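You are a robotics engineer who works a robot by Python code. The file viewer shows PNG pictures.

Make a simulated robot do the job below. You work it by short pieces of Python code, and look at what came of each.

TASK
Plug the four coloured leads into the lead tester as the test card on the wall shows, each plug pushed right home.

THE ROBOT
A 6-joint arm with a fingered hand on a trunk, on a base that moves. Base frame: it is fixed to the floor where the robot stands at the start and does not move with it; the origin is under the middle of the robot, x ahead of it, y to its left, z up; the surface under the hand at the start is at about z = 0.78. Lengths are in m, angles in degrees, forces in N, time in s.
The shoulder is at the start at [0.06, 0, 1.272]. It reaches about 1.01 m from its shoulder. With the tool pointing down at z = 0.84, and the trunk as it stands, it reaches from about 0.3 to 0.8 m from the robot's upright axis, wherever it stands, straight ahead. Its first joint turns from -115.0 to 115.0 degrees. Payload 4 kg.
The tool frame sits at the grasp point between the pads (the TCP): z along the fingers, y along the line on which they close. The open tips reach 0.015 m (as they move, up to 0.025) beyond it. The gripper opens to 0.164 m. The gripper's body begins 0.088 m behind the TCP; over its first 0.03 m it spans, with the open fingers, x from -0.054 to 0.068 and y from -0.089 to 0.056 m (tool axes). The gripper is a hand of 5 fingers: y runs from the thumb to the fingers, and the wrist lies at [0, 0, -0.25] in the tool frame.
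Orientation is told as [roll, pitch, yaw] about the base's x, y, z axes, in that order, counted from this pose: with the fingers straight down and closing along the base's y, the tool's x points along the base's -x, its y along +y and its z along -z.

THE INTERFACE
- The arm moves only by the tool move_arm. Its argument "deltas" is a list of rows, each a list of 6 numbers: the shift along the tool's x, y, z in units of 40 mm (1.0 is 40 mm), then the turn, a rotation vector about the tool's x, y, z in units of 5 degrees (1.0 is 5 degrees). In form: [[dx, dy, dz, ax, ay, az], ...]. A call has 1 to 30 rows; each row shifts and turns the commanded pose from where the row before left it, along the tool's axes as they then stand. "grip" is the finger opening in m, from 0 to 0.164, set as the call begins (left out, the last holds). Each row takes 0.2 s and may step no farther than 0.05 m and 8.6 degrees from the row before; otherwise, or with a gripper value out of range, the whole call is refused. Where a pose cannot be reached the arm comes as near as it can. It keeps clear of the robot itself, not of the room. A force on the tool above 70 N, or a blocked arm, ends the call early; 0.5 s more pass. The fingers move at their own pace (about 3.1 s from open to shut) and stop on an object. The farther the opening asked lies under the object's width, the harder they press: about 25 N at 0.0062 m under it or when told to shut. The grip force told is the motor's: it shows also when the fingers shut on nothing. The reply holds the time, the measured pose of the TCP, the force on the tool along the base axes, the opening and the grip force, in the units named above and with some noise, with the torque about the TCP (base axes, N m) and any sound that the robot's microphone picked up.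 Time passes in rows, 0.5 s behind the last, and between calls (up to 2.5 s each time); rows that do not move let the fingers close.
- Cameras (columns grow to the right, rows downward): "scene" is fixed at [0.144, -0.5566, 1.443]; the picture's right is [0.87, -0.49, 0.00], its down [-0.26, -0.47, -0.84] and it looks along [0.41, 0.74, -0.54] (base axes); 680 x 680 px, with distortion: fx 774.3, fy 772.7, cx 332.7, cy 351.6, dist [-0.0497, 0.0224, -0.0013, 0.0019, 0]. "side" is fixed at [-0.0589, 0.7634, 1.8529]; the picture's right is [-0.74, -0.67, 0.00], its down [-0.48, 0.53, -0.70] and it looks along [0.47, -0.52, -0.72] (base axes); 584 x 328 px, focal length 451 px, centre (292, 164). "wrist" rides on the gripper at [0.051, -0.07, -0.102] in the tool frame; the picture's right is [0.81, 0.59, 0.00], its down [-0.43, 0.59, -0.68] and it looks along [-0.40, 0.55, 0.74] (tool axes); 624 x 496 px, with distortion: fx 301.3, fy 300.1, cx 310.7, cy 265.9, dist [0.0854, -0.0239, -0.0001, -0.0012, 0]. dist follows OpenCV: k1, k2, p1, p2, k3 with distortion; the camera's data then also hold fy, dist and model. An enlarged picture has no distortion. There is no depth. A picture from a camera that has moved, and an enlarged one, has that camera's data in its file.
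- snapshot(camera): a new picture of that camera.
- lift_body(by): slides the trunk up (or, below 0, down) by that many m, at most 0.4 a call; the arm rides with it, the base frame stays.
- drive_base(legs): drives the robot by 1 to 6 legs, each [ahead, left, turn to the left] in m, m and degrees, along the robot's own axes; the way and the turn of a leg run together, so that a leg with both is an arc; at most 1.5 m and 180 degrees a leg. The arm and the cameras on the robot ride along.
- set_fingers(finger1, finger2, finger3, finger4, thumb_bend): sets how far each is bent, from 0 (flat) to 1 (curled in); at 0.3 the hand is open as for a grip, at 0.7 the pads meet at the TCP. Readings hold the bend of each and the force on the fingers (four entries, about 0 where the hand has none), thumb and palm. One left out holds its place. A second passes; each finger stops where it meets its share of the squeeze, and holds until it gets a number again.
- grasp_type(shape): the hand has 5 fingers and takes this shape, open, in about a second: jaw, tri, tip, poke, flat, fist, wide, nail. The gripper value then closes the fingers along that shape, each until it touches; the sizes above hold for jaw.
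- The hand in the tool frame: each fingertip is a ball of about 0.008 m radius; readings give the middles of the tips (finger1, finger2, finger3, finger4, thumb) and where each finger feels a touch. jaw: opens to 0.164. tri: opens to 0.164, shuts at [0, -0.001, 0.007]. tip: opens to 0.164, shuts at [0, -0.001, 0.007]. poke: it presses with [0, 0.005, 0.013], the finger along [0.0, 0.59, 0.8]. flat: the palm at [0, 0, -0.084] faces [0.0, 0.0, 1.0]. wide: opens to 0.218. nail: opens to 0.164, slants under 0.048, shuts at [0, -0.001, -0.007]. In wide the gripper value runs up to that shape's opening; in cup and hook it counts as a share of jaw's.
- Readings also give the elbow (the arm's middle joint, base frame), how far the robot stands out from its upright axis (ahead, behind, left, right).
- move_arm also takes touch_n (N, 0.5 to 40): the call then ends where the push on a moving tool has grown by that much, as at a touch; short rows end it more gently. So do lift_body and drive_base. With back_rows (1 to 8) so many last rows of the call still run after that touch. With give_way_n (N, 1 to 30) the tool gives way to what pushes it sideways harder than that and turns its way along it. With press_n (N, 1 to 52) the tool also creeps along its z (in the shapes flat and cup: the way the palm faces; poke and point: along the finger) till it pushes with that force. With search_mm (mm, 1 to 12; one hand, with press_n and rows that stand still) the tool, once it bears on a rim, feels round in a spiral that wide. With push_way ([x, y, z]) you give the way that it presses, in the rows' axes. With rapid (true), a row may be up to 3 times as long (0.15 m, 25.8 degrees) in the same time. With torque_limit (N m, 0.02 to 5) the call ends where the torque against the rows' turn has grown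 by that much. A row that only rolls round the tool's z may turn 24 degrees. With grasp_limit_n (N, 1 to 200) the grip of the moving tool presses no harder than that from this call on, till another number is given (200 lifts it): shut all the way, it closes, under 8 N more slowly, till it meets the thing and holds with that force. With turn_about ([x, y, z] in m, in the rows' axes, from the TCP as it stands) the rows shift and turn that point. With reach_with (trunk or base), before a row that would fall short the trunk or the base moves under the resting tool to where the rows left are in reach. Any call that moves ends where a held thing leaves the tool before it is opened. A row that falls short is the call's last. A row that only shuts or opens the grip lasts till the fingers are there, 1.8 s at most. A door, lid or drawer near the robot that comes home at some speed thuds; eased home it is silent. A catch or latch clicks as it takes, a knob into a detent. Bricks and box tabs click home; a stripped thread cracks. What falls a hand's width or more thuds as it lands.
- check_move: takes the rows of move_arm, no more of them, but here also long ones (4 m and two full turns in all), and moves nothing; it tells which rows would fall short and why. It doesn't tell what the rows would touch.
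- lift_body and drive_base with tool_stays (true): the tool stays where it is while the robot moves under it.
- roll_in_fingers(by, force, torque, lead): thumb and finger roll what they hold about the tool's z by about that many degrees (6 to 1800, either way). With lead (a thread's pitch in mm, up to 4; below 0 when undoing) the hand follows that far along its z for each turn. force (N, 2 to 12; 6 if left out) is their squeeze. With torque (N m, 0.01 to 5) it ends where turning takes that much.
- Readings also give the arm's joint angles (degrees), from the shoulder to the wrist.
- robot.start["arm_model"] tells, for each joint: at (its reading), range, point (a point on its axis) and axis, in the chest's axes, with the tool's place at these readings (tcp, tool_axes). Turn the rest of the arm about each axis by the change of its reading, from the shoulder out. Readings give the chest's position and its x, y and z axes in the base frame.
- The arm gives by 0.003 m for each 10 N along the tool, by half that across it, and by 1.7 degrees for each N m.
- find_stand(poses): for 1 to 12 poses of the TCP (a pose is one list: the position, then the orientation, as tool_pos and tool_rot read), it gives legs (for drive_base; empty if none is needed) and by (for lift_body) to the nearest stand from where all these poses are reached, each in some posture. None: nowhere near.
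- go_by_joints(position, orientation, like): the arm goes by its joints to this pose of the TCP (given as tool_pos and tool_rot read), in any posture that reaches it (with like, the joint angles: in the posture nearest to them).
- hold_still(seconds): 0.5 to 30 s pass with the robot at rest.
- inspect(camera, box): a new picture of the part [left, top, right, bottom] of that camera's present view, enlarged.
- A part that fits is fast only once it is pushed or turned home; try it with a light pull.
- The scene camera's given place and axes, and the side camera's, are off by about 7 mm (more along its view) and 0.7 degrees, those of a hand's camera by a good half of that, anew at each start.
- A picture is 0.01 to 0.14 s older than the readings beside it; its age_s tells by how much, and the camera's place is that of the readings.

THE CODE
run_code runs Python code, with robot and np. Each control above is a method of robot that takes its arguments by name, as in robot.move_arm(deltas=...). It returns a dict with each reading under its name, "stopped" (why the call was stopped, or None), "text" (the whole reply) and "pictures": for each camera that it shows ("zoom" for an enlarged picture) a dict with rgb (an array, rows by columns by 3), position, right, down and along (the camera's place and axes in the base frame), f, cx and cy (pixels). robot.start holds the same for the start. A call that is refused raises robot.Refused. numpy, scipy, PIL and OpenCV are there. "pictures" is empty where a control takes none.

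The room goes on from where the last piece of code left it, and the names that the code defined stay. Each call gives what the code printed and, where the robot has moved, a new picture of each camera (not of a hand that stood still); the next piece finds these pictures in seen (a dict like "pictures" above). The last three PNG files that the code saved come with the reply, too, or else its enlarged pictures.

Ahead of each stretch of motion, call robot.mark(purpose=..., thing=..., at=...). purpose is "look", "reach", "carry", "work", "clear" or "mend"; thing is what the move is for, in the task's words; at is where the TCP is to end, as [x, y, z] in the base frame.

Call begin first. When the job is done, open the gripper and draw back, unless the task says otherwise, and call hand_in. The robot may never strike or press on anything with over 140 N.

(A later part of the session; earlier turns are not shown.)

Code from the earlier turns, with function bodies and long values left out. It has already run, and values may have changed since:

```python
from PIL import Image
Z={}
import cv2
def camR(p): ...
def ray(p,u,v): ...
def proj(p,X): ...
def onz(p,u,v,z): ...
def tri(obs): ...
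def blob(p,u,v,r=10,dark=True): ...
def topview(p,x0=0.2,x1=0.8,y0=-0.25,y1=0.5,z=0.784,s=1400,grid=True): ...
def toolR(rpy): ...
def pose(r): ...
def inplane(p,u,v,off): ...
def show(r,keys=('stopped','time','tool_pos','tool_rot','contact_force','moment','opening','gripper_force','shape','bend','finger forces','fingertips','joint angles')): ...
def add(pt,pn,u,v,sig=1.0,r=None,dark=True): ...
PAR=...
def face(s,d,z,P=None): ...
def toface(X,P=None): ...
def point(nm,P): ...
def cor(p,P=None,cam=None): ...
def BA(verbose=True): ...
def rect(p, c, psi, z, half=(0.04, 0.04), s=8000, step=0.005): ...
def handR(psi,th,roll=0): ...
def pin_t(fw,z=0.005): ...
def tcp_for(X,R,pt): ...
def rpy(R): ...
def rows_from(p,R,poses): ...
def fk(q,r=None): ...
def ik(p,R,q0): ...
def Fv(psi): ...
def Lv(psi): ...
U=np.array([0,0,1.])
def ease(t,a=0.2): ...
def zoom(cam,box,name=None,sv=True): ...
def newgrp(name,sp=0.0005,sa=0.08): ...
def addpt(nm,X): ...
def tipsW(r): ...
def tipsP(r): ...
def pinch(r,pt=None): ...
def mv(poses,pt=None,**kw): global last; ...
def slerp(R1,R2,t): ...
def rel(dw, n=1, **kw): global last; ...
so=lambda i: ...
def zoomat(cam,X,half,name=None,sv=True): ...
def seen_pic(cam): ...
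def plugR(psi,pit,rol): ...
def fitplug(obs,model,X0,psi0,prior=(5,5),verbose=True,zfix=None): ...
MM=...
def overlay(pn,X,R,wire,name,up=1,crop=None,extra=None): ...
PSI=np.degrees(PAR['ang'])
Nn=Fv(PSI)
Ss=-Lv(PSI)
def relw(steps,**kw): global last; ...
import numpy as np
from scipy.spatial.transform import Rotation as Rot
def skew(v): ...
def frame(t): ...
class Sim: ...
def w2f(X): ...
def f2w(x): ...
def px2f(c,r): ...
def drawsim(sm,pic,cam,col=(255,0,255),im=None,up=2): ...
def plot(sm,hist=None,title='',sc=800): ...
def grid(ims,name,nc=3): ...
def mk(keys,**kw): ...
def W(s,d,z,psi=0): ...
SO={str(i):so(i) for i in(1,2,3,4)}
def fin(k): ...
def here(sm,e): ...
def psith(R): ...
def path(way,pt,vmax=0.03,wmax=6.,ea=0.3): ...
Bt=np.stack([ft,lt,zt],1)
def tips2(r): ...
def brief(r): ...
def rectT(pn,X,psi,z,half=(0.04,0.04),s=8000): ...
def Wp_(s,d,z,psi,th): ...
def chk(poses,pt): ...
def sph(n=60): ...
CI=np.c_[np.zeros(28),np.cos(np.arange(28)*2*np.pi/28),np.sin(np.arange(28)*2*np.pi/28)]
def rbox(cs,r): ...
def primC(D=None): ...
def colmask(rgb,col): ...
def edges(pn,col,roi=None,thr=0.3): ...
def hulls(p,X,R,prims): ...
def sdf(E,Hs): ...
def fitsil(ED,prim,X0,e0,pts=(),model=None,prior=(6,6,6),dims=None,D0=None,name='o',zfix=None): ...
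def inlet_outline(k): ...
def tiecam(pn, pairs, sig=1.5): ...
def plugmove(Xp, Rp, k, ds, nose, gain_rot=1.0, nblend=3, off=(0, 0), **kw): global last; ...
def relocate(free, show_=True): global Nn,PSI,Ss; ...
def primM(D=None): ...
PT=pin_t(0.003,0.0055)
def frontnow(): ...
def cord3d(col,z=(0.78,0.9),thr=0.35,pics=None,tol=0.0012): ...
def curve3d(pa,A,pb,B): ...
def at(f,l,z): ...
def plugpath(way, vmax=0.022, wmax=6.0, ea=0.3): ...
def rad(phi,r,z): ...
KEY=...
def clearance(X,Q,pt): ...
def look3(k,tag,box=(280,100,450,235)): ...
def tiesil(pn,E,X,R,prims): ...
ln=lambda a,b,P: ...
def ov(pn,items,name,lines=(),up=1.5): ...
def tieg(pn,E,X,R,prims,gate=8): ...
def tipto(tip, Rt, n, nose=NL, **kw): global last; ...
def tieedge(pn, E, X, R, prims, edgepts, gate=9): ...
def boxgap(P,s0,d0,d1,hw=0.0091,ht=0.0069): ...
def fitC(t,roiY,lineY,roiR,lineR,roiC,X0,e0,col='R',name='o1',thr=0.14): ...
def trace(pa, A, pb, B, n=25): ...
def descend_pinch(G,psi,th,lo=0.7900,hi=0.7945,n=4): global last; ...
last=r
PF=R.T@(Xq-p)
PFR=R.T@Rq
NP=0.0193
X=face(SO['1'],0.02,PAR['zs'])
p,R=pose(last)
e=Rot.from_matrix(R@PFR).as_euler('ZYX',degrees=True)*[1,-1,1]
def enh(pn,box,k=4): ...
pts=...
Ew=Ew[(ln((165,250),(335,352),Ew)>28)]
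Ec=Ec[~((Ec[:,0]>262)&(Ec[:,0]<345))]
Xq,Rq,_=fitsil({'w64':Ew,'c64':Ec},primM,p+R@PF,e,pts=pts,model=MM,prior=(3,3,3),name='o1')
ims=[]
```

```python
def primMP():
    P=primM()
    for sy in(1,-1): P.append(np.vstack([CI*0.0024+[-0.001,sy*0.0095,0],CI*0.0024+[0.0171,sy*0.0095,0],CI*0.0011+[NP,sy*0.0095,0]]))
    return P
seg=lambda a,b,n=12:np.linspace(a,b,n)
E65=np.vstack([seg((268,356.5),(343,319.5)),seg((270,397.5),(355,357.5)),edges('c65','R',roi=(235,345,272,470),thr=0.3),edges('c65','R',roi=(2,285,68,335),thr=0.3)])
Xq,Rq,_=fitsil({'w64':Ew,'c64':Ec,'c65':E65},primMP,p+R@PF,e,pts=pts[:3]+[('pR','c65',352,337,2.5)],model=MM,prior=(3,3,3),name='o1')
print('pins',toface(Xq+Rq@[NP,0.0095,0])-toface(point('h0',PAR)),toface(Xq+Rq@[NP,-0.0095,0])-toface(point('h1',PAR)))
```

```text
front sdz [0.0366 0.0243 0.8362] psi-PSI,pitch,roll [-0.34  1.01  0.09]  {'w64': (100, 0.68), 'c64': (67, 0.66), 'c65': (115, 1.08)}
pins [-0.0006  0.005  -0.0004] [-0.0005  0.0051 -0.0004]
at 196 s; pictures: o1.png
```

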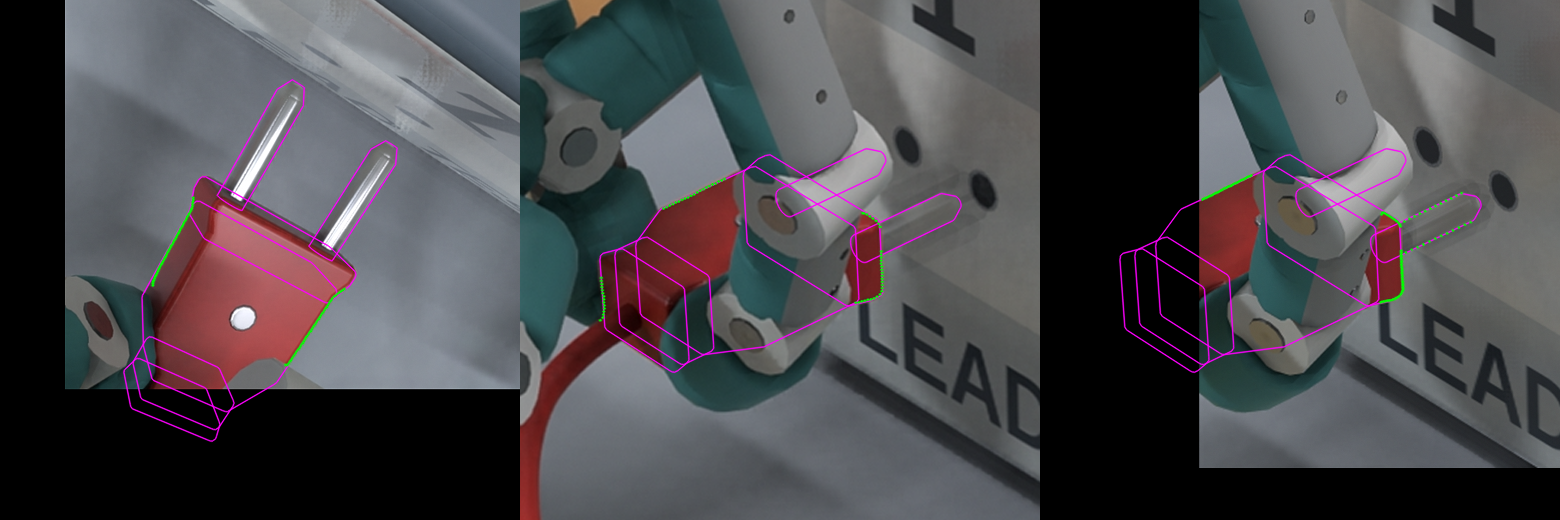

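```python
p,R=pose(last); PF=R.T@(Xq-p); PFR=R.T@Rq
robot.mark(purpose='work',thing="push the red lead's mains plug home in outlet 1",at=[float(v) for v in p+0.026*Nn])
relw([0.0005*Ss+0.0004*U+0.0015*Nn,0.0015*Nn,0.0015*Nn,0.0015*Nn]+[0.002*Nn]*7,touch_n=7)
F=np.array(last['contact_force']); print('F along s,n,z',F@Ss,F@Nn,F[2]); print(frontnow())
zoom('wrist',(270,70,490,245),'w66'); zoomat('scene',X,56,'c66');
```

```text
stopped None | sdz [0.0339 0.0398 0.833 ] | psi,th,roll [ 6.24 14.12  0.06] | F [-5.4, -0.3, 0.7] None M [-0.02, -0.01, 0.06] ff [0.0, 12.3, 0.0, 0.0, 14.4, 0.1] bend [1.0, 0.66, 0.75, 0.75, 0.7] t 198.7
    ['touch: [-, [0.0083, 0.011, 0.0053], -, -, [0.0021, -0.0064, 0.0063]]']
    thumb,f2 [ 0.0026 -0.0081  0.005   0.0051  0.0174  0.005 ] z [0.8334 0.834 ]
F along s,n,z -0.8769032145148815 -5.336763134370259 0.7
[0.0394 0.0081 0.836 ]
at 199 s; pictures: scene, wrist, side, w66.png, c66.png
```

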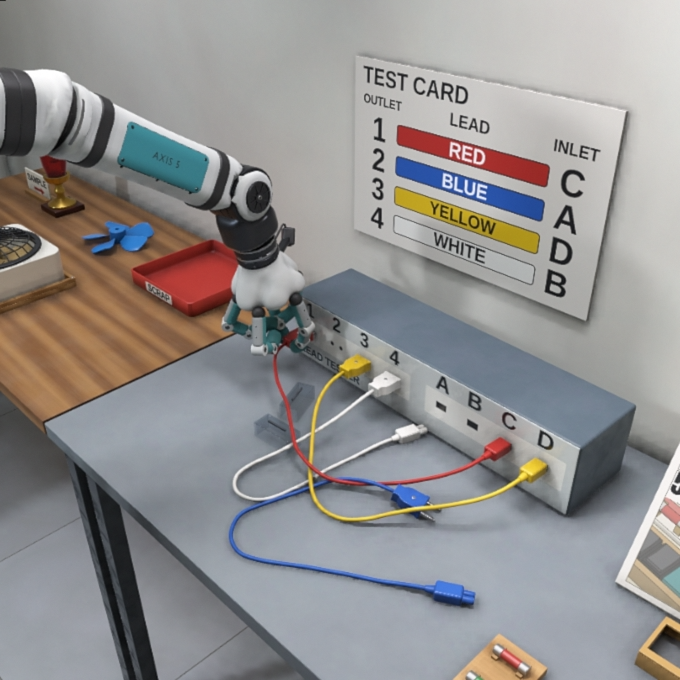

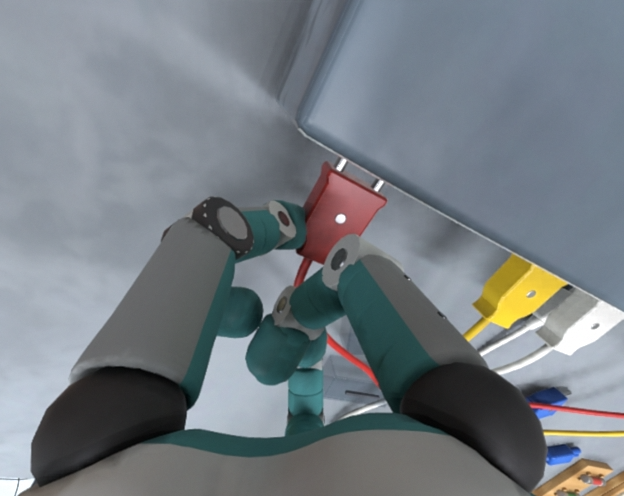

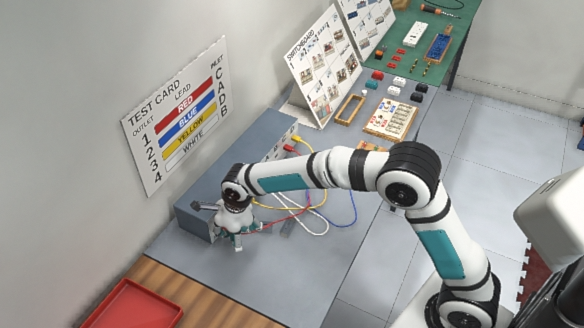

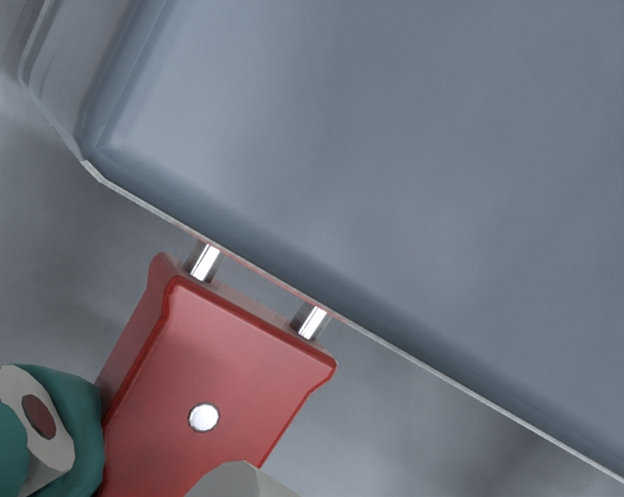

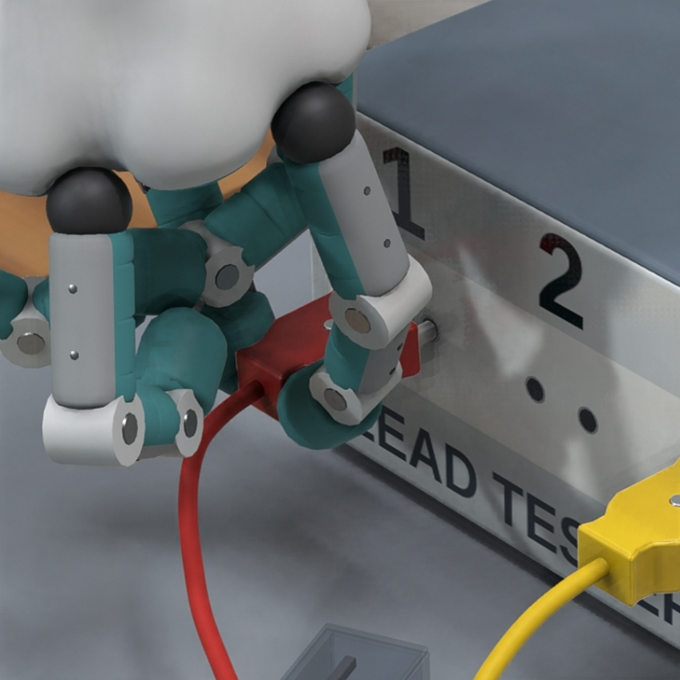

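```python
relw([0.0026*Nn]*5,touch_n=22)
F=np.array(last['contact_force']); print('F along s,n,z',F@Ss,F@Nn,F[2]); print(frontnow())
relocate(['h2','h3','A','B'])
zoom('wrist',(270,90,490,265),'w67'); zoomat('scene',X,56,'c67');
```

```text
stopped None | sdz [0.0325 0.0302 0.8327] | psi,th,roll [ 6.37 13.75 -0.13] | F [-17.9, 0.4, 1.2] None M [-0.05, 0.12, 0.14] ff [0.0, 14.3, 0.1, 0.1, 24.9, 0.0] bend [1.0, 0.66, 0.75, 0.75, 0.69] t 200.1
    ['touch: [-, [0.007, 0.0126, 0.0039], -, -, [0.0028, -0.0071, 0.0069]]', 'heard: snap']
    thumb,f2 [ 0.0026 -0.0081  0.005   0.0041  0.0182  0.004 ] z [0.833  0.8344]
F along s,n,z -4.268104708754691 -17.388308779036162 1.2
[ 0.0379 -0.0016  0.8354]
[('A', 'sc', 0.1), ('B', 'sc', 0.09), ('B', 'si', 0.18)]
tester: ends moved from start (mm) [np.float64(2.4), np.float64(10.9)] turn 1.38
at 200 s; pictures: scene, wrist, side, w67.png, c67.png
```

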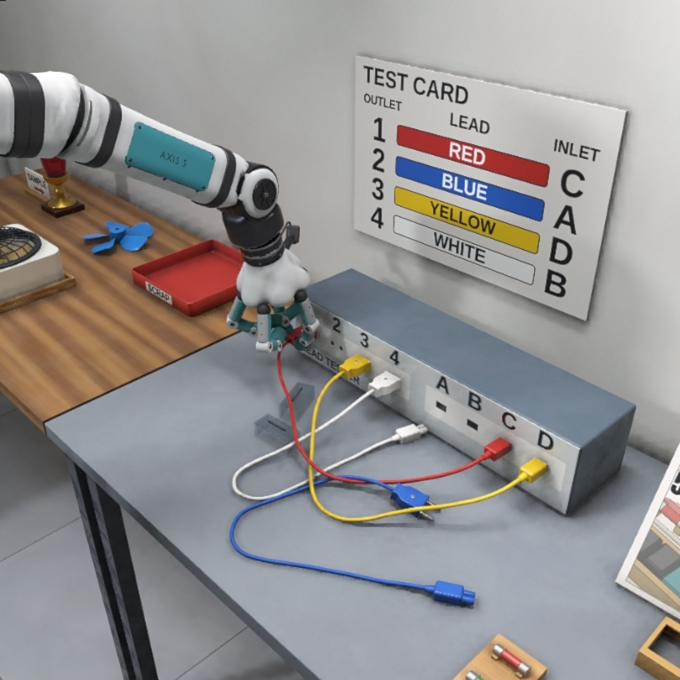

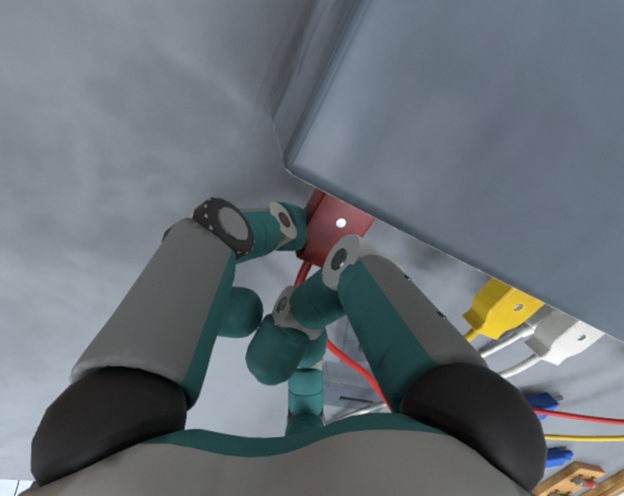

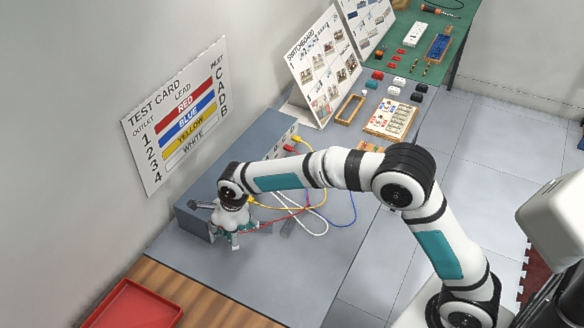

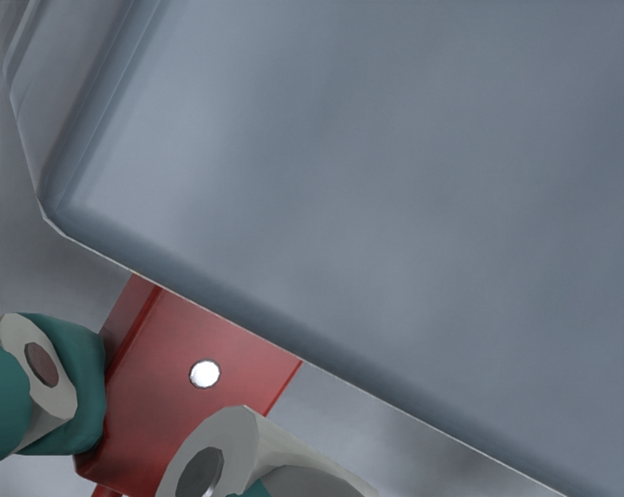

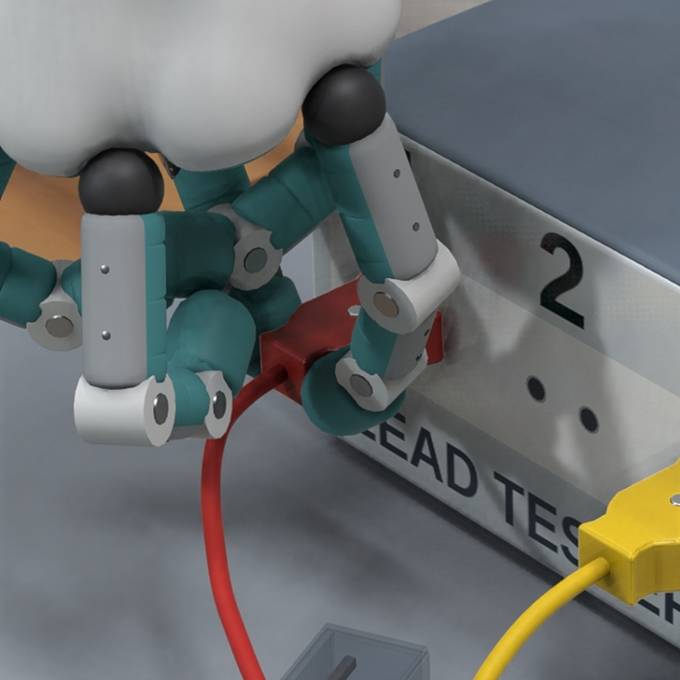

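```python
robot.mark(purpose='work',thing="light pull on the red lead's mains plug",at=[float(v) for v in pose(last)[0]-0.004*Nn])
relw([-0.0035*Nn,-0.0035*Nn,-0.003*Nn]+[0*Nn]*2)
F=np.array(last['mean force']); print('F along s,n,z',F@Ss,F@Nn,F[2]); print(frontnow())
zoomat('scene',X,56,'c68'); zoom('scene',(220,400,480,620),'c69'); zoom('side',(260,150,400,240),'s69');
```

```text
stopped None | sdz [0.0339 0.032  0.834 ] | psi,th,roll [ 6.18 14.56  0.11] | F [1.7, 0.9, -0.3] [0.76, 2.18, 0.58] M [0.04, 0.02, 0.04] ff [0.1, 12.2, 0.1, 0.0, 11.9, 0.0] bend [1.0, 0.66, 0.75, 0.75, 0.7] t 201.2
    ['touch: [-, [0.0094, 0.0109, 0.0061], -, -, [0.002, -0.005, 0.0054]]']
    thumb,f2 [ 0.0026 -0.0081  0.005   0.005   0.0176  0.0051] z [0.8344 0.8349]
F along s,n,z -1.9650073227935652 1.2119184054084111 0.58
[0.0393 0.0003 0.8372]
at 201 s; pictures: scene, wrist, side, c68.png, c69.png, s69.png
```

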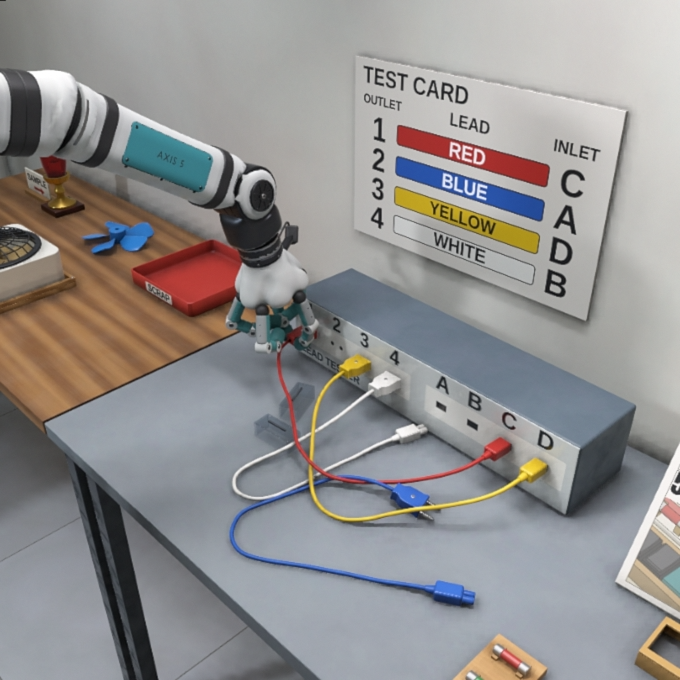

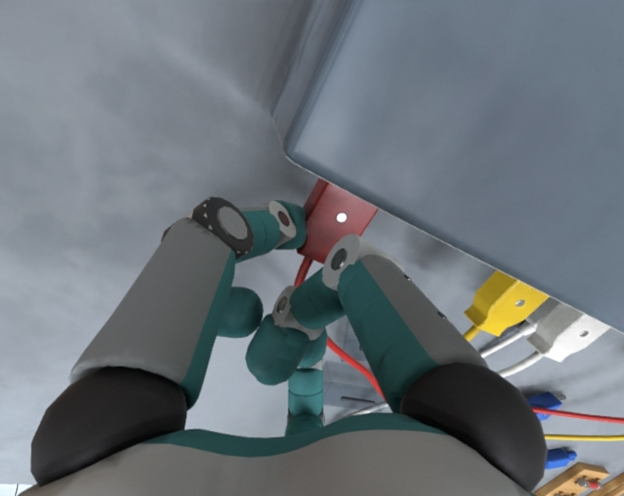

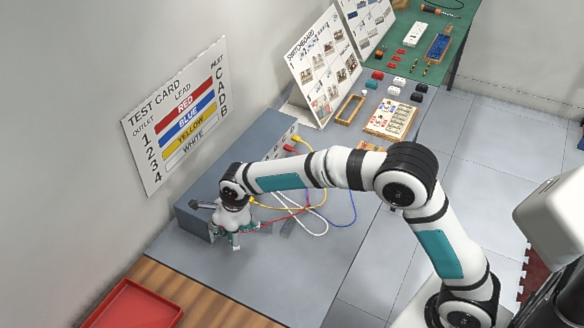

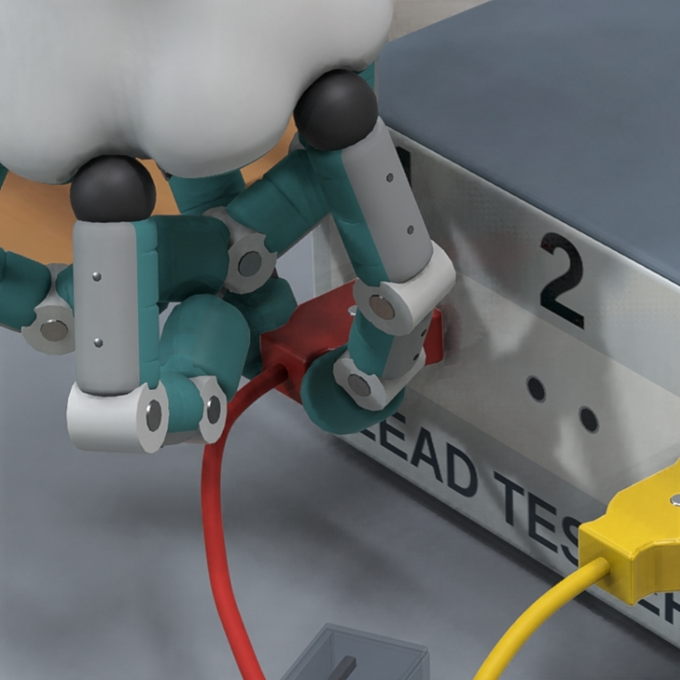

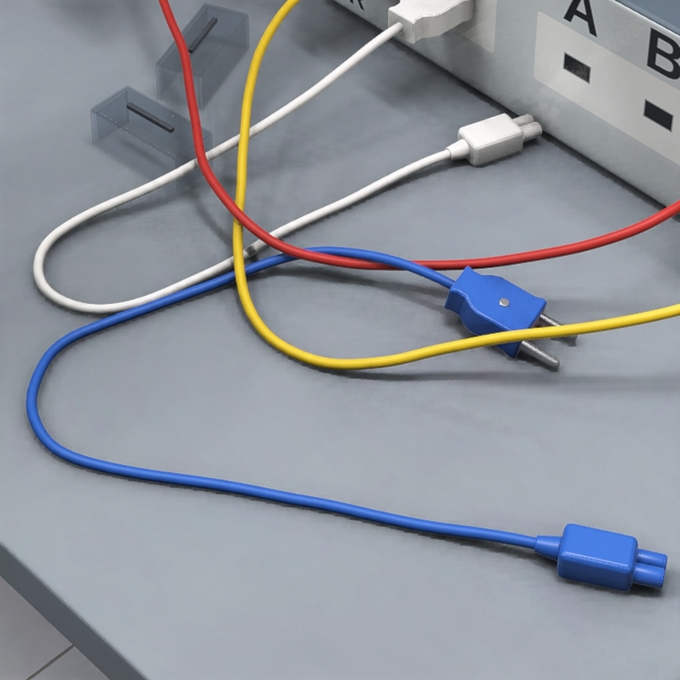

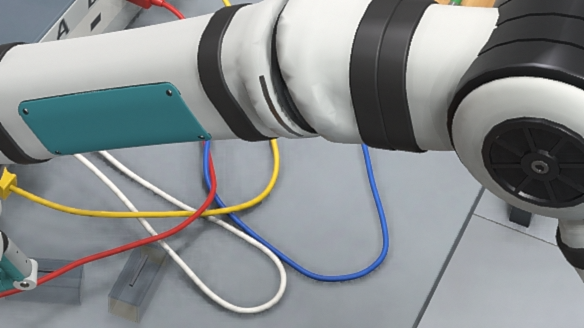

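```python
relw([-0.002*Nn]+[0*Nn]*2)
F=np.array(last['mean force']); print('F along s,n,z',F@Ss,F@Nn,F[2]); print(frontnow())
zoomat('scene',X,56,'c70'); zoomat('scene',face(0.272,0.03,0.789),30,'c71'); Image.fromarray(rect(cor(Z['w53']),face(0.272,0.03,0),np.radians(PSI),0.7955,half=(0.04,0.04),s=7000)).save('o1.png')
```

```text
stopped None | sdz [0.0346 0.0329 0.8332] | psi,th,roll [ 6.11 14.59  0.2 ] | F [6.3, 2.5, 1.5] [5.41, 2.12, 0.69] M [0.04, 0.0, -0.05] ff [0.1, 11.8, 0.0, 0.1, 11.0, 0.0] bend [1.0, 0.66, 0.75, 0.75, 0.7] t 201.9
    ['touch: [-, [0.0094, 0.0107, 0.0057], -, -, [0.0017, -0.0048, 0.0044]]']
    thumb,f2 [ 0.0033 -0.0079  0.0054  0.0061  0.0173  0.0056] z [0.8334 0.8339]
F along s,n,z -0.9043755340542353 5.739739096283394 0.69
[0.0401 0.0012 0.8365]
at 202 s; pictures: scene, wrist, side, c70.png, c71.png, o1.png
```

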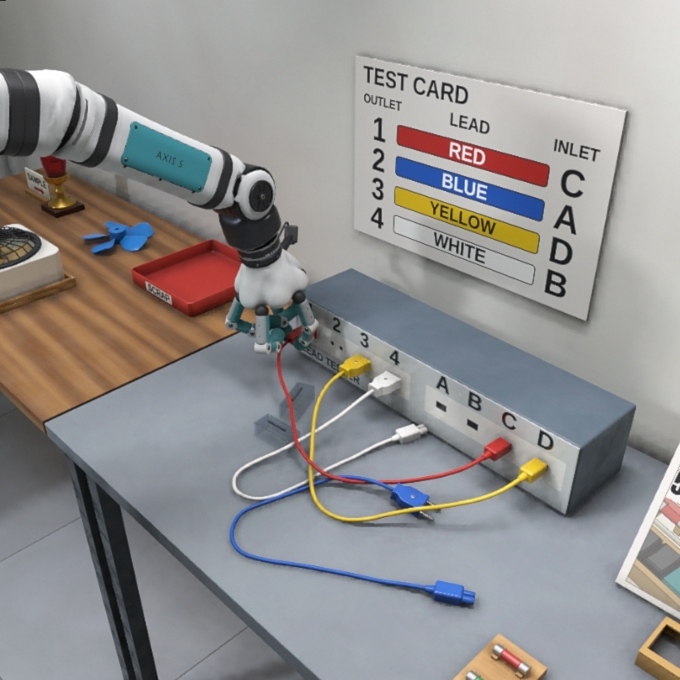

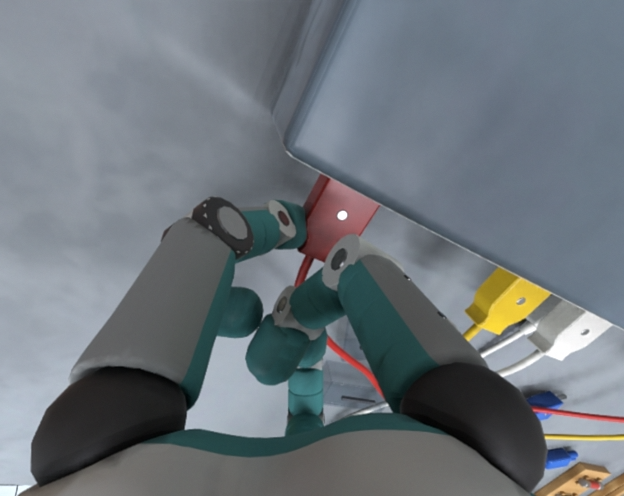

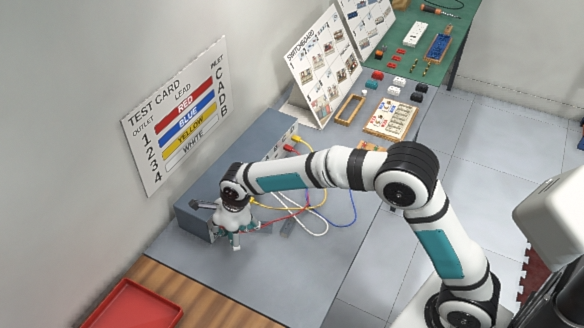

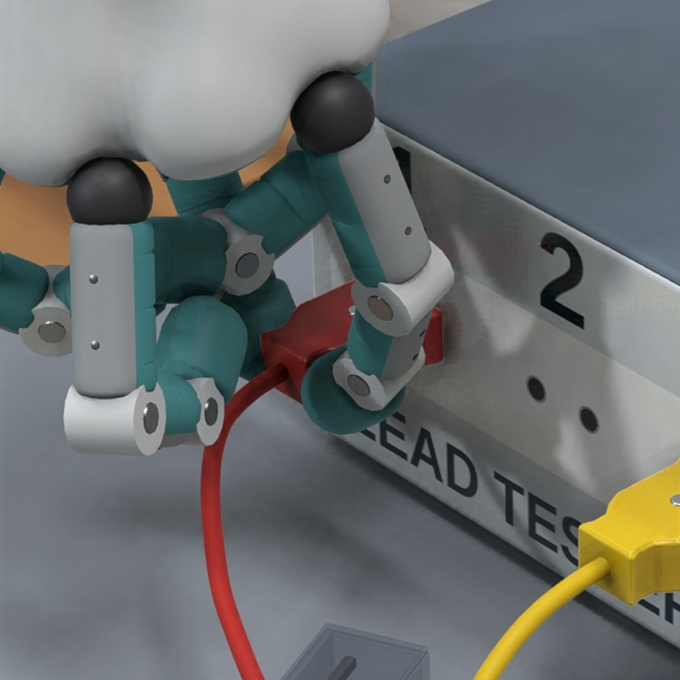

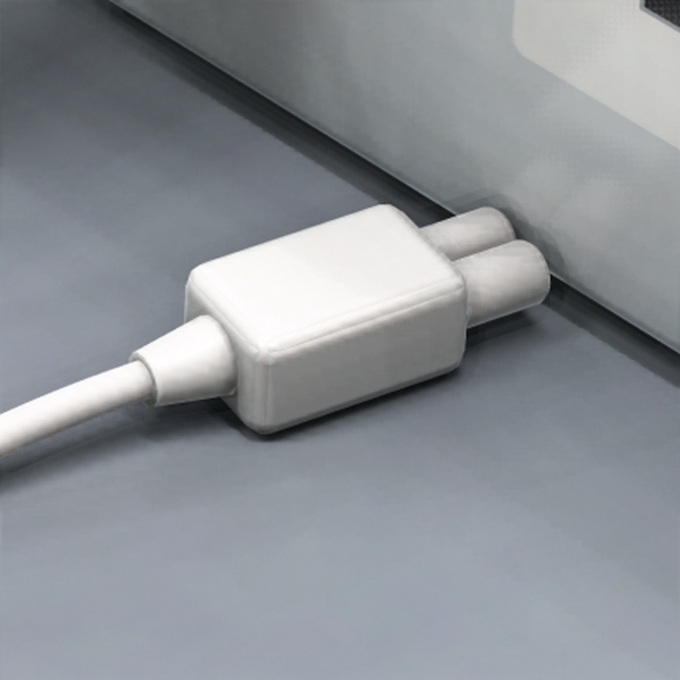

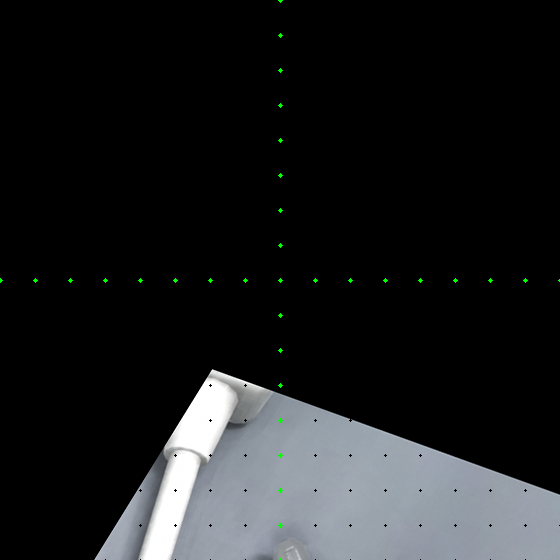

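```python
def poly(P,n=8): return np.vstack([seg(a,b,n)[1:-1] for a,b in zip(P[:-1],P[1:])])
Ew=np.vstack([poly([(187,280),(193,269),(378,205),(392,205)]),poly([(185,318),(186,285)]),poly([(240,418),(258,433),(270,433),(455,370),(464,358)]),poly([(468,327),(540,303),(550,285),(545,258)]),poly([(422,228),(482,207),(497,209)]),poly([(135,353),(195,320)]),poly([(160,405),(222,396)])])
Xw,Rw,_=fitsil({'c71':Ew},primC,face(0.274,0.014,0.7885),np.array([PSI-14,0,0]),prior=(20,1,1),zfix=0.7885,name='o1')
# finger geometry in the hand frame, from the readings
print(Bt.round(3)); print(KEY)
```

```text
front sdz [0.2713 0.014  0.7885] psi-PSI,pitch,roll [-13.23  -1.42   2.47]  {'c71': (90, 1.15)}
[[ 0.951  0.309  0.   ]
 [-0.309  0.951  0.   ]
 [ 0.    -0.     1.   ]]
{'f1pip': (array([ 0.032 , -0.0104, -0.043 ]), 0.012), 'f1base': (array([ 0.0428, -0.0139, -0.092 ]), 0.013), 'thpip': (array([ 0.   , -0.045, -0.046]), 0.012), 'thpip_open': (array([ 0.   , -0.056, -0.047]), 0.012), 'thbase': (array([ 0.   , -0.045, -0.092]), 0.013), 'f2pip': (array([ 0.0329,  0.0453, -0.047 ]), 0.012), 'cam': (array([ 0.053, -0.074, -0.108]), 0.018), 'f3dip': (array([-0.0262,  0.036 , -0.026 ]), 0.0095), 'f3pip': (array([-0.0411,  0.0566, -0.049 ]), 0.012), 'f4dip': (array([-0.0423, -0.0138, -0.026 ]), 0.0095), 'f4pip': (array([-0.0666, -0.0216, -0.049 ]), 0.012)}
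at 202 s; pictures: o1.png
```

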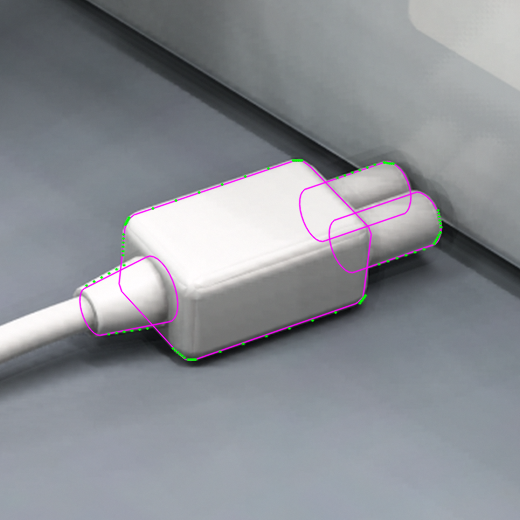

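```python
robot.mark(purpose='clear',thing="red lead's mains plug in outlet 1",at=[float(v) for v in tcp_for(face(0.04,0.045,0.87),handR(6,15),PT)])
r=robot.set_fingers(finger2=0.61,thumb_bend=0.46); last=r; brief(r); ft=np.array(last['fingertips'])
psiW=PSI-5; Q=handR(psiW,17,-2.5)
Tt=Xw+Rw@[-0.0215,0.0091+0.0095+0.003,0]; Gw=Tt-Q@(ft[4]-PT); Gw[2]=0.7906
print('PT',toface(Gw),'thumb',toface(Gw+Q@(ft[4]-PT)),'f2',toface(Gw+Q@(ft[1]-PT))); KEY['thpip_wide']=(np.array([0,-0.066,-0.05]),0.012); clearance(Gw,Q,PT)
g=toface(Gw)
way=[(face(0.0345,0.038,0.853),6,15,0),(face(0.06,0.055,0.880),6,16,0),(face(g[0]-0.03,0.052,0.880),psiW,17,-2),(face(g[0],g[1],0.848),psiW,17,-2.5),(Gw+U*0.024,psiW,17,-2.5)]
poses=path(way,PT,vmax=0.028,wmax=6); print(len(poses)); chk(poses,PT)
for X_,Q_ in poses: print(toface(X_+Q_@(ft[4]-PT)).round(3),toface(X_+Q_@(ft[1]-PT)).round(3),toface(X_+Q_@(KEY['f4dip'][0]-PT)).round(3))
```

```text
stopped None | sdz [0.0336 0.0366 0.8332] | psi,th,roll [ 6.26 14.34  0.08] | F [-0.5, -1.0, -0.5] [1.05, 0.3, 0.15] M [0.03, -0.01, -0.02] ff [0.0, 0.0, 0.0, 0.0, 0.0, 0.1] bend [1.0, 0.61, 0.75, 0.75, 0.41] t 203.1
    thumb,f2 [ 0.0142 -0.0452  0.0067  0.0077  0.0252  0.0061] z [0.8349 0.8338]
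PT [0.2895 0.0449 0.7906] thumb [0.2453 0.03   0.7907] f2 [0.3149 0.0425 0.7925]
   f1pip      s 0.288 d 0.030 z 0.064  gap to tester 0.018
   f1base     s 0.286 d 0.033 z 0.114  gap to tester 0.021
   thpip      s 0.244 d 0.046 z 0.059  gap to tester 0.034
   thpip_open s 0.234 d 0.042 z 0.061  gap to tester 0.030
   thbase     s 0.241 d 0.059 z 0.103  gap to tester 0.046
   f2pip      s 0.340 d 0.051 z 0.065  gap to tester 0.039
   cam        s 0.233 d 0.006 z 0.135  gap to tester 0.012
   f3dip      s 0.311 d 0.093 z 0.028  gap to tester 0.084
   f3pip      s 0.323 d 0.121 z 0.045  gap to tester 0.109
   f4dip      s 0.259 d 0.089 z 0.026  gap to tester 0.079
   f4pip      s 0.241 d 0.114 z 0.041  gap to tester 0.102
   thpip_wide s 0.225 d 0.039 z 0.064  gap to tester 0.027
18
every row is in reach | joints min [-18.  18.  -0.  92.  -4.  39.  91.] max [  7.  30.   0. 101.   3.  46. 123.]
[-0.01   0.021  0.837] [0.059 0.035 0.836] [0.003 0.079 0.857]
[-0.01   0.021  0.845] [0.059 0.035 0.844] [0.003 0.08  0.864]
[-0.009  0.022  0.858] [0.061 0.037 0.856] [0.004 0.081 0.876]
[-0.001  0.029  0.872] [0.069 0.044 0.87 ] [0.012 0.088 0.89 ]
[0.016 0.039 0.882] [0.086 0.053 0.881] [0.029 0.098 0.9  ]
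[0.043 0.043 0.882] [0.112 0.057 0.881] [0.056 0.102 0.899]
[0.07  0.045 0.882] [0.14  0.059 0.881] [0.083 0.104 0.899]
[0.097 0.045 0.882] [0.167 0.059 0.881] [0.11  0.104 0.899]
[0.125 0.045 0.881] [0.194 0.058 0.881] [0.138 0.104 0.899]
[0.152 0.043 0.881] [0.221 0.056 0.881] [0.165 0.102 0.898]
[0.179 0.041 0.881] [0.248 0.054 0.881] [0.192 0.1   0.898]
[0.206 0.038 0.881] [0.276 0.051 0.882] [0.219 0.097 0.898]
[0.23  0.034 0.873] [0.3   0.046 0.874] [0.244 0.093 0.89 ]
[0.244 0.03  0.855] [0.313 0.043 0.857] [0.257 0.089 0.872]
[0.245 0.03  0.837] [0.315 0.042 0.839] [0.259 0.089 0.855]
[0.245 0.03  0.825] [0.315 0.042 0.827] [0.259 0.089 0.842]
[0.245 0.03  0.817] [0.315 0.042 0.819] [0.259 0.089 0.835]
[0.245 0.03  0.815] [0.315 0.042 0.816] [0.259 0.089 0.832]
at 203 s; pictures: scene, wrist, side
```

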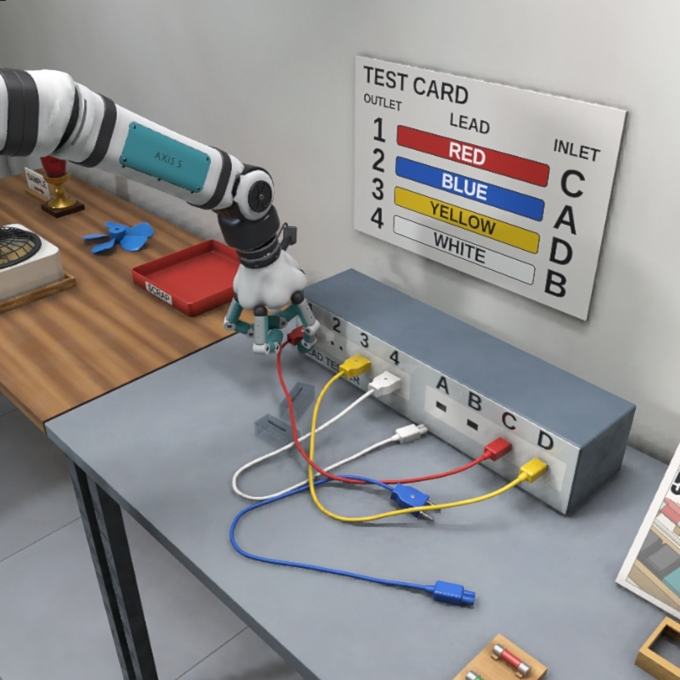

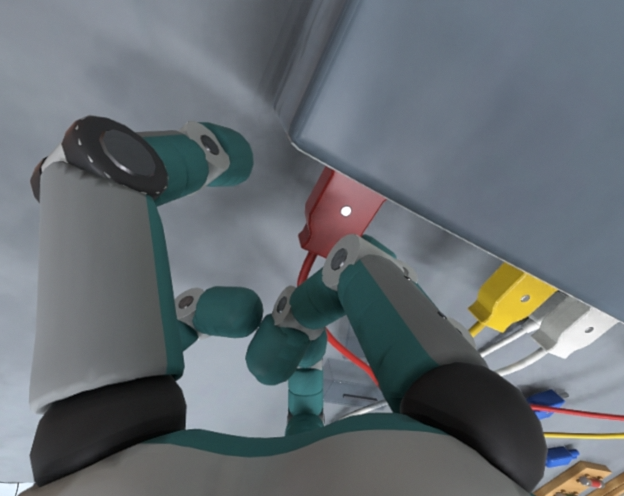

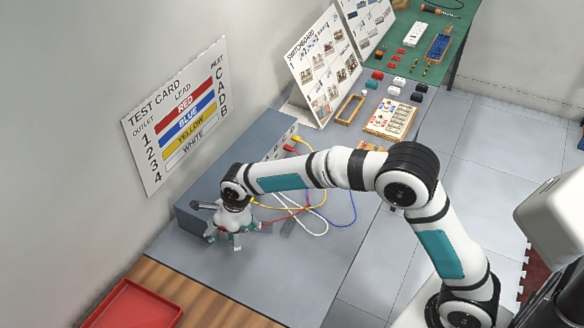

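```python
p=robot.snapshot(camera='wrist')['pictures']['wrist']; p['cam']='wrist'; Z['wf72']=p; c=cor(p); pT,RT=pose(last)
def onx(c,u,v,x):
    a=onz(c,u,v,c['position'][2]-0.05); o=RT.T@(c['position']-pT); d=RT.T@(a-c['position']); return o+d*(x-o[0])/d[0]
for nm,uv in (('pip wide',(128,152)),('dip wide',(209,143)),('pip .63',(193,190)),('dip .63',(259,193)),('pip .69',(232,220)),('dip .69',(284,219))):
    print(nm,[onx(c,*uv,x).round(4) for x in (0.008,0.010)])
zoom('wrist',(10,90,290,313),'w72'); zoomat('side',face(-0.01,0.03,0.86),40,'s72')
r=robot.check_move(deltas=[[0,0,0,0,0,0]]); print(r['text'][:600])
```

```text
pip wide [array([ 0.008 , -0.0717, -0.0419]), array([ 0.01  , -0.0717, -0.0447])]
dip wide [array([ 0.008 , -0.0597, -0.0106]), array([ 0.01  , -0.0602, -0.0146])]
pip .63 [array([ 0.008 , -0.0571, -0.0361]), array([ 0.01  , -0.0577, -0.0391])]
dip .63 [array([ 0.008 , -0.0375, -0.0089]), array([ 0.01  , -0.0389, -0.0131])]
pip .69 [array([ 0.008 , -0.0442, -0.0341]), array([ 0.01  , -0.0453, -0.0372])]
dip .69 [array([ 0.008 , -0.0235, -0.0085]), array([ 0.01  , -0.0255, -0.0127])]
every row is in reach
fingertips at the last pose, as now bent (base frame): [[0.537, 0.331, 0.878], [0.58, 0.311, 0.834], [0.541, 0.316, 0.864], [0.538, 0.348, 0.864], [0.58, 0.383, 0.836]]
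at 203 s; pictures: scene, wrist, side, w72.png, s72.png
```

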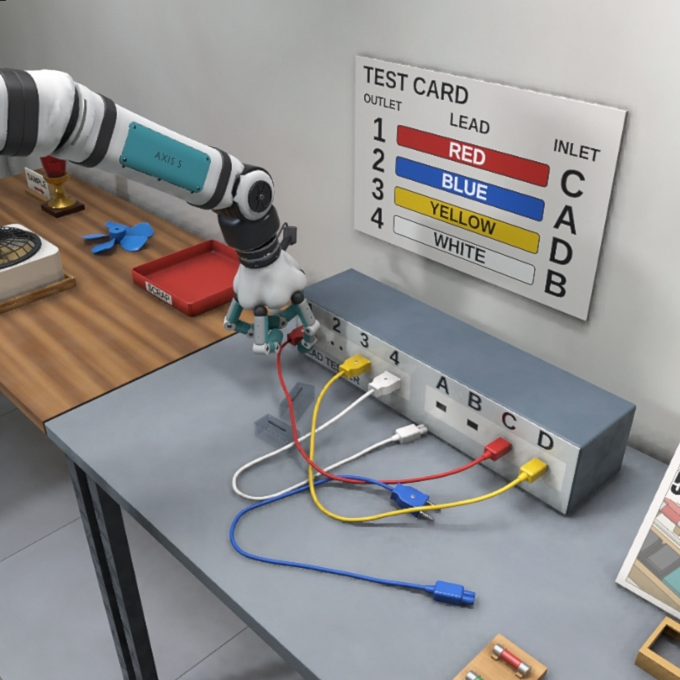

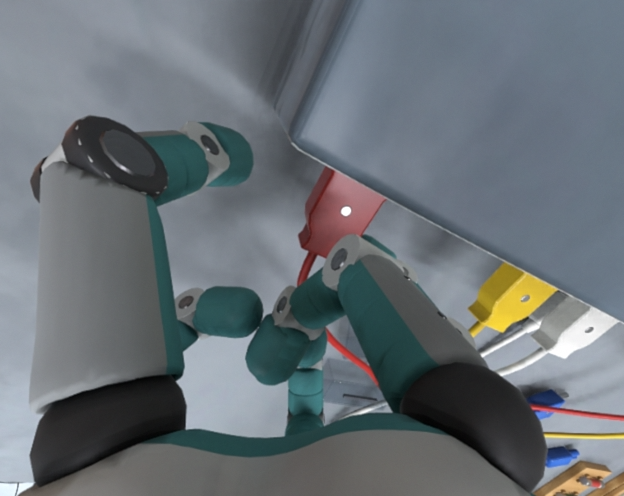

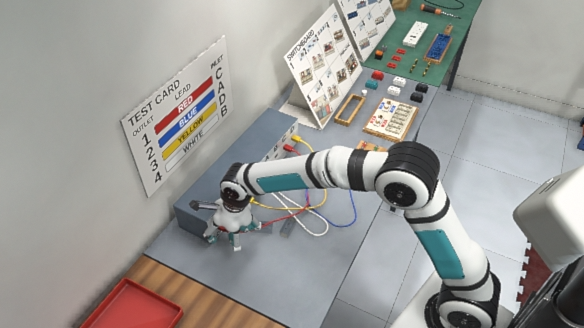

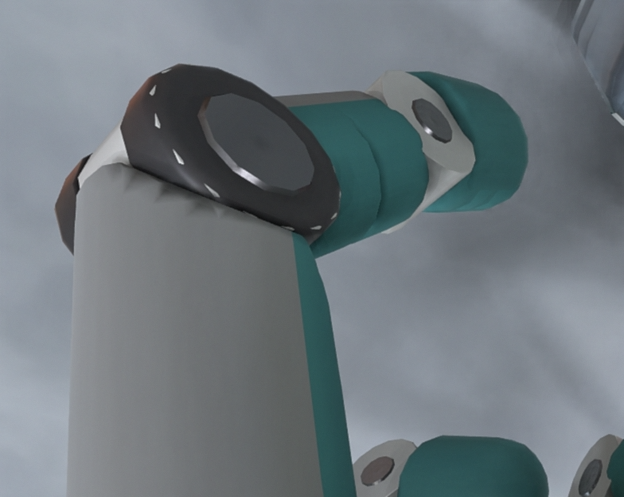

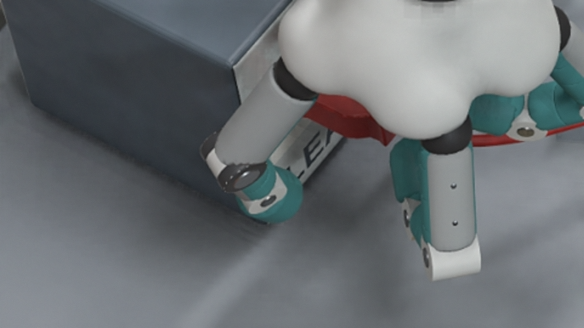

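```python
tw=np.array([0.58,0.383,0.836]); print(RT.T@(tw-pT), ft[4])
tipT=RT.T@(tw-pT); tipT[0]=0
thumb=lambda:[(np.array([0,-0.045,-0.092]),0.012),(np.array([0,-0.0717,-0.046]),0.0115),(np.array([0,-0.060,-0.0146]),0.0095),(tipT,0.0095)]
def gapM(P,s0):
    f=toface(P); hw=np.interp(f[1],[0,0.0025,0.006,0.0235,0.0318,0.036,0.0394],[0.0143,0.0143,0.0131,0.0131,0.0083,0.0083,0.009])
    return np.linalg.norm([max(abs(f[0]-s0)-hw,0),max(f[1]-0.0394,0),max(abs(f[2]-PAR['zs'])-0.0073,0)])
Wc=np.array([face(0.2111+0.0*t,0.0394+t,PAR['zs']-2.5*t*t) for t in np.linspace(0,0.06,20)])
def chain(G,Q,ch):
    out=[]
    for (a,ra),(b,rb) in zip(ch[:-1],ch[1:]):
        for t in np.linspace(0,1,8): out.append((G+Q@(a+(b-a)*t-PT),ra+(rb-ra)*t))
    return out
for dpsi,th,ro in((-5,17,-2.5),(5,17,0),(10,20,0),(15,20,0),(20,20,0),(15,25,0),(10,20,5),(20,17,0)):
    Q=handR(PSI+dpsi,th,ro); Tt=Xw+Rw@[-0.0215,0.0091+0.0095+0.002,0]; G=Tt-Q@(tipT-PT); G[2]=0.7908
    C=chain(G,Q,thumb()); f2=toface(G+Q@(ft[1]-PT))
    print(dpsi,th,ro,'PT',toface(G)[:2].round(3),'thumb z %.4f f2'%(G+Q@(tipT-PT))[2],f2.round(4),'gap plug %.4f cord %.4f'%(min(gapM(P,SO['4'])-r for P,r in C),min(np.linalg.norm(Wc-P,axis=1).min()-0.0022-r for P,r in C)),'f2pip',toface(G+Q@(np.array([0.0345,0.0475,-0.046])-PT)).round(3))
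```

```text
[ 0.0007 -0.0494  0.006 ] [-0.0005 -0.0474  0.0067]
-5 17 -2.5 PT [0.292 0.046] thumb z 0.7919 f2 [0.3176 0.0437 0.7927] gap plug -0.0089 cord -0.0010 f2pip [0.345 0.051 0.847]
5 17 0 PT [0.294 0.038] thumb z 0.7939 f2 [0.3188 0.0311 0.7916] gap plug -0.0054 cord 0.0035 f2pip [0.35  0.034 0.844]
10 20 0 PT [0.295 0.034] thumb z 0.7945 f2 [0.3186 0.0246 0.7918] gap plug -0.0022 cord 0.0048 f2pip [0.35  0.027 0.844]
15 20 0 PT [0.295 0.029] thumb z 0.7945 f2 [0.3178 0.0184 0.7918] gap plug -0.0002 cord 0.0060 f2pip [0.349 0.018 0.844]
20 20 0 PT [0.294 0.025] thumb z 0.7945 f2 [0.3165 0.0122 0.7918] gap plug 0.0019 cord 0.0073 f2pip [0.348 0.009 0.844]
15 25 0 PT [0.295 0.029] thumb z 0.7955 f2 [0.3178 0.0181 0.7922] gap plug 0.0034 cord 0.0070 f2pip [0.351 0.022 0.844]
10 20 5 PT [0.294 0.034] thumb z 0.7986 f2 [0.3181 0.0247 0.7896] gap plug 0.0023 cord 0.0103 f2pip [0.354 0.027 0.839]
20 17 0 PT [0.294 0.025] thumb z 0.7939 f2 [0.3166 0.0123 0.7916] gap plug -0.0003 cord 0.0065 f2pip [0.347 0.007 0.844]
at 203 s; pictures: none, as the robot has not moved
```

```python
psiW,thW,roW=PSI+13,25,-3; Q=handR(psiW,thW,roW); Tt=Xw+Rw@[-0.0245,0.0091+0.0095+0.002,0]; Gw=Tt-Q@(tipT-PT); Gw[2]=0.7904
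C=chain(Gw,Q,thumb()); print('PT',toface(Gw),'thumb',toface(Gw+Q@(tipT-PT)),'f2',toface(Gw+Q@(ft[1]-PT)),'gap plug %.4f cord %.4f'%(min(gapM(P,SO['4'])-r for P,r in C),min(np.linalg.norm(Wc-P,axis=1).min()-0.0022-r for P,r in C)))
clearance(Gw,Q,PT); g=toface(Gw)
way=[(face(0.0345,0.038,0.853),6,15,0),(face(0.06,0.055,0.880),8,17,0),(face(g[0]-0.03,0.045,0.880),psiW-3,24,-2),(face(g[0]+0.002,g[1]+0.002,0.848),psiW,thW,roW),(Gw+U*0.02+0.001*Ss,psiW,thW,roW)]
poses=path(way,PT,vmax=0.028,wmax=6)
print([round(min(min(gapM(P,SO[k])-r for P,r in chain(X_,Q_,thumb())) for k in '134'),4) for X_,Q_ in poses])
if chk(poses,PT):
    robot.mark(purpose='reach',thing="white lead's connector",at=[float(v) for v in tcp_for(Gw,Q,PT)])
    mv(poses); brief(last); print([toface(t) for t in tipsW(last)[[4,1]]])
    zoom('wrist',(130,70,450,324),'w73'); zoomat('side',face(0.24,0.04,0.82),40,'s73'); zoom('scene',(330,380,480,530),'c73')
```

```text
PT [0.2941 0.0335 0.7904] thumb [0.2456 0.0331 0.7927] f2 [0.3175 0.0235 0.7932] gap plug 0.0030 cord 0.0021
   f1pip      s 0.290 d 0.027 z 0.065  gap to tester 0.015
   f1base     s 0.289 d 0.038 z 0.114  gap to tester 0.026
   thpip      s 0.253 d 0.055 z 0.057  gap to tester 0.043
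   thpip_open s 0.242 d 0.055 z 0.059  gap to tester 0.043
   thbase     s 0.255 d 0.075 z 0.099  gap to tester 0.062
   f2pip      s 0.345 d 0.031 z 0.065  gap to tester 0.019
   cam        s 0.231 d 0.032 z 0.138  gap to tester 0.027
   f3dip      s 0.330 d 0.075 z 0.022  gap to tester 0.066
   f3pip      s 0.350 d 0.100 z 0.035  gap to tester 0.088
   f4dip      s 0.279 d 0.087 z 0.019  gap to tester 0.077
   f4pip      s 0.270 d 0.118 z 0.030  gap to tester 0.106
   thpip_wide s 0.232 d 0.056 z 0.063  gap to tester 0.044
[np.float64(0.0265), np.float64(0.0263), np.float64(0.0276), np.float64(0.031), np.float64(0.0329), np.float64(0.0298), np.float64(0.033), np.float64(0.0478), np.float64(0.0411), np.float64(0.0308), np.float64(0.0303), np.float64(0.0309), np.float64(0.029), np.float64(0.0213), np.float64(0.018), np.float64(0.0108), np.float64(0.0067), np.float64(0.0047), np.float64(0.0042)]
every row is in reach | joints min [-18.  17.  -0.  95.  -4.  34.  53.] max [ 12.  30.   0. 104.  23.  45. 123.]
stopped None | pinch [0.6316 0.0796 0.8104] want [0.6319 0.0805 0.8104] | psi,th,roll [24.93 25.08 -2.83] | F [-1.1, 0.5, 0.0] None ff [0.1, 0.0, 0.1, 0.0, 0.1, 0.0] t 207.3
    ["joints allow a turn about the tool's z of: [120.0, -220.0]"]
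stopped None | sdz [0.2959 0.034  0.8104] | psi,th,roll [24.93 25.08 -2.83] | F [-1.1, 0.5, 0.0] None M [-0.01, 0.01, -0.01] ff [0.1, 0.0, 0.1, 0.0, 0.1, 0.0] bend [1.0, 0.61, 0.75, 0.75, 0.41] t 207.3
    thumb,f2 [ 0.0162 -0.051   0.006   0.0077  0.0252  0.0061] z [0.813  0.8131]
[array([0.2433, 0.0333, 0.813 ]), array([0.3195, 0.0242, 0.8131])]
at 207 s; pictures: scene, wrist, side, w73.png, s73.png, c73.png
```

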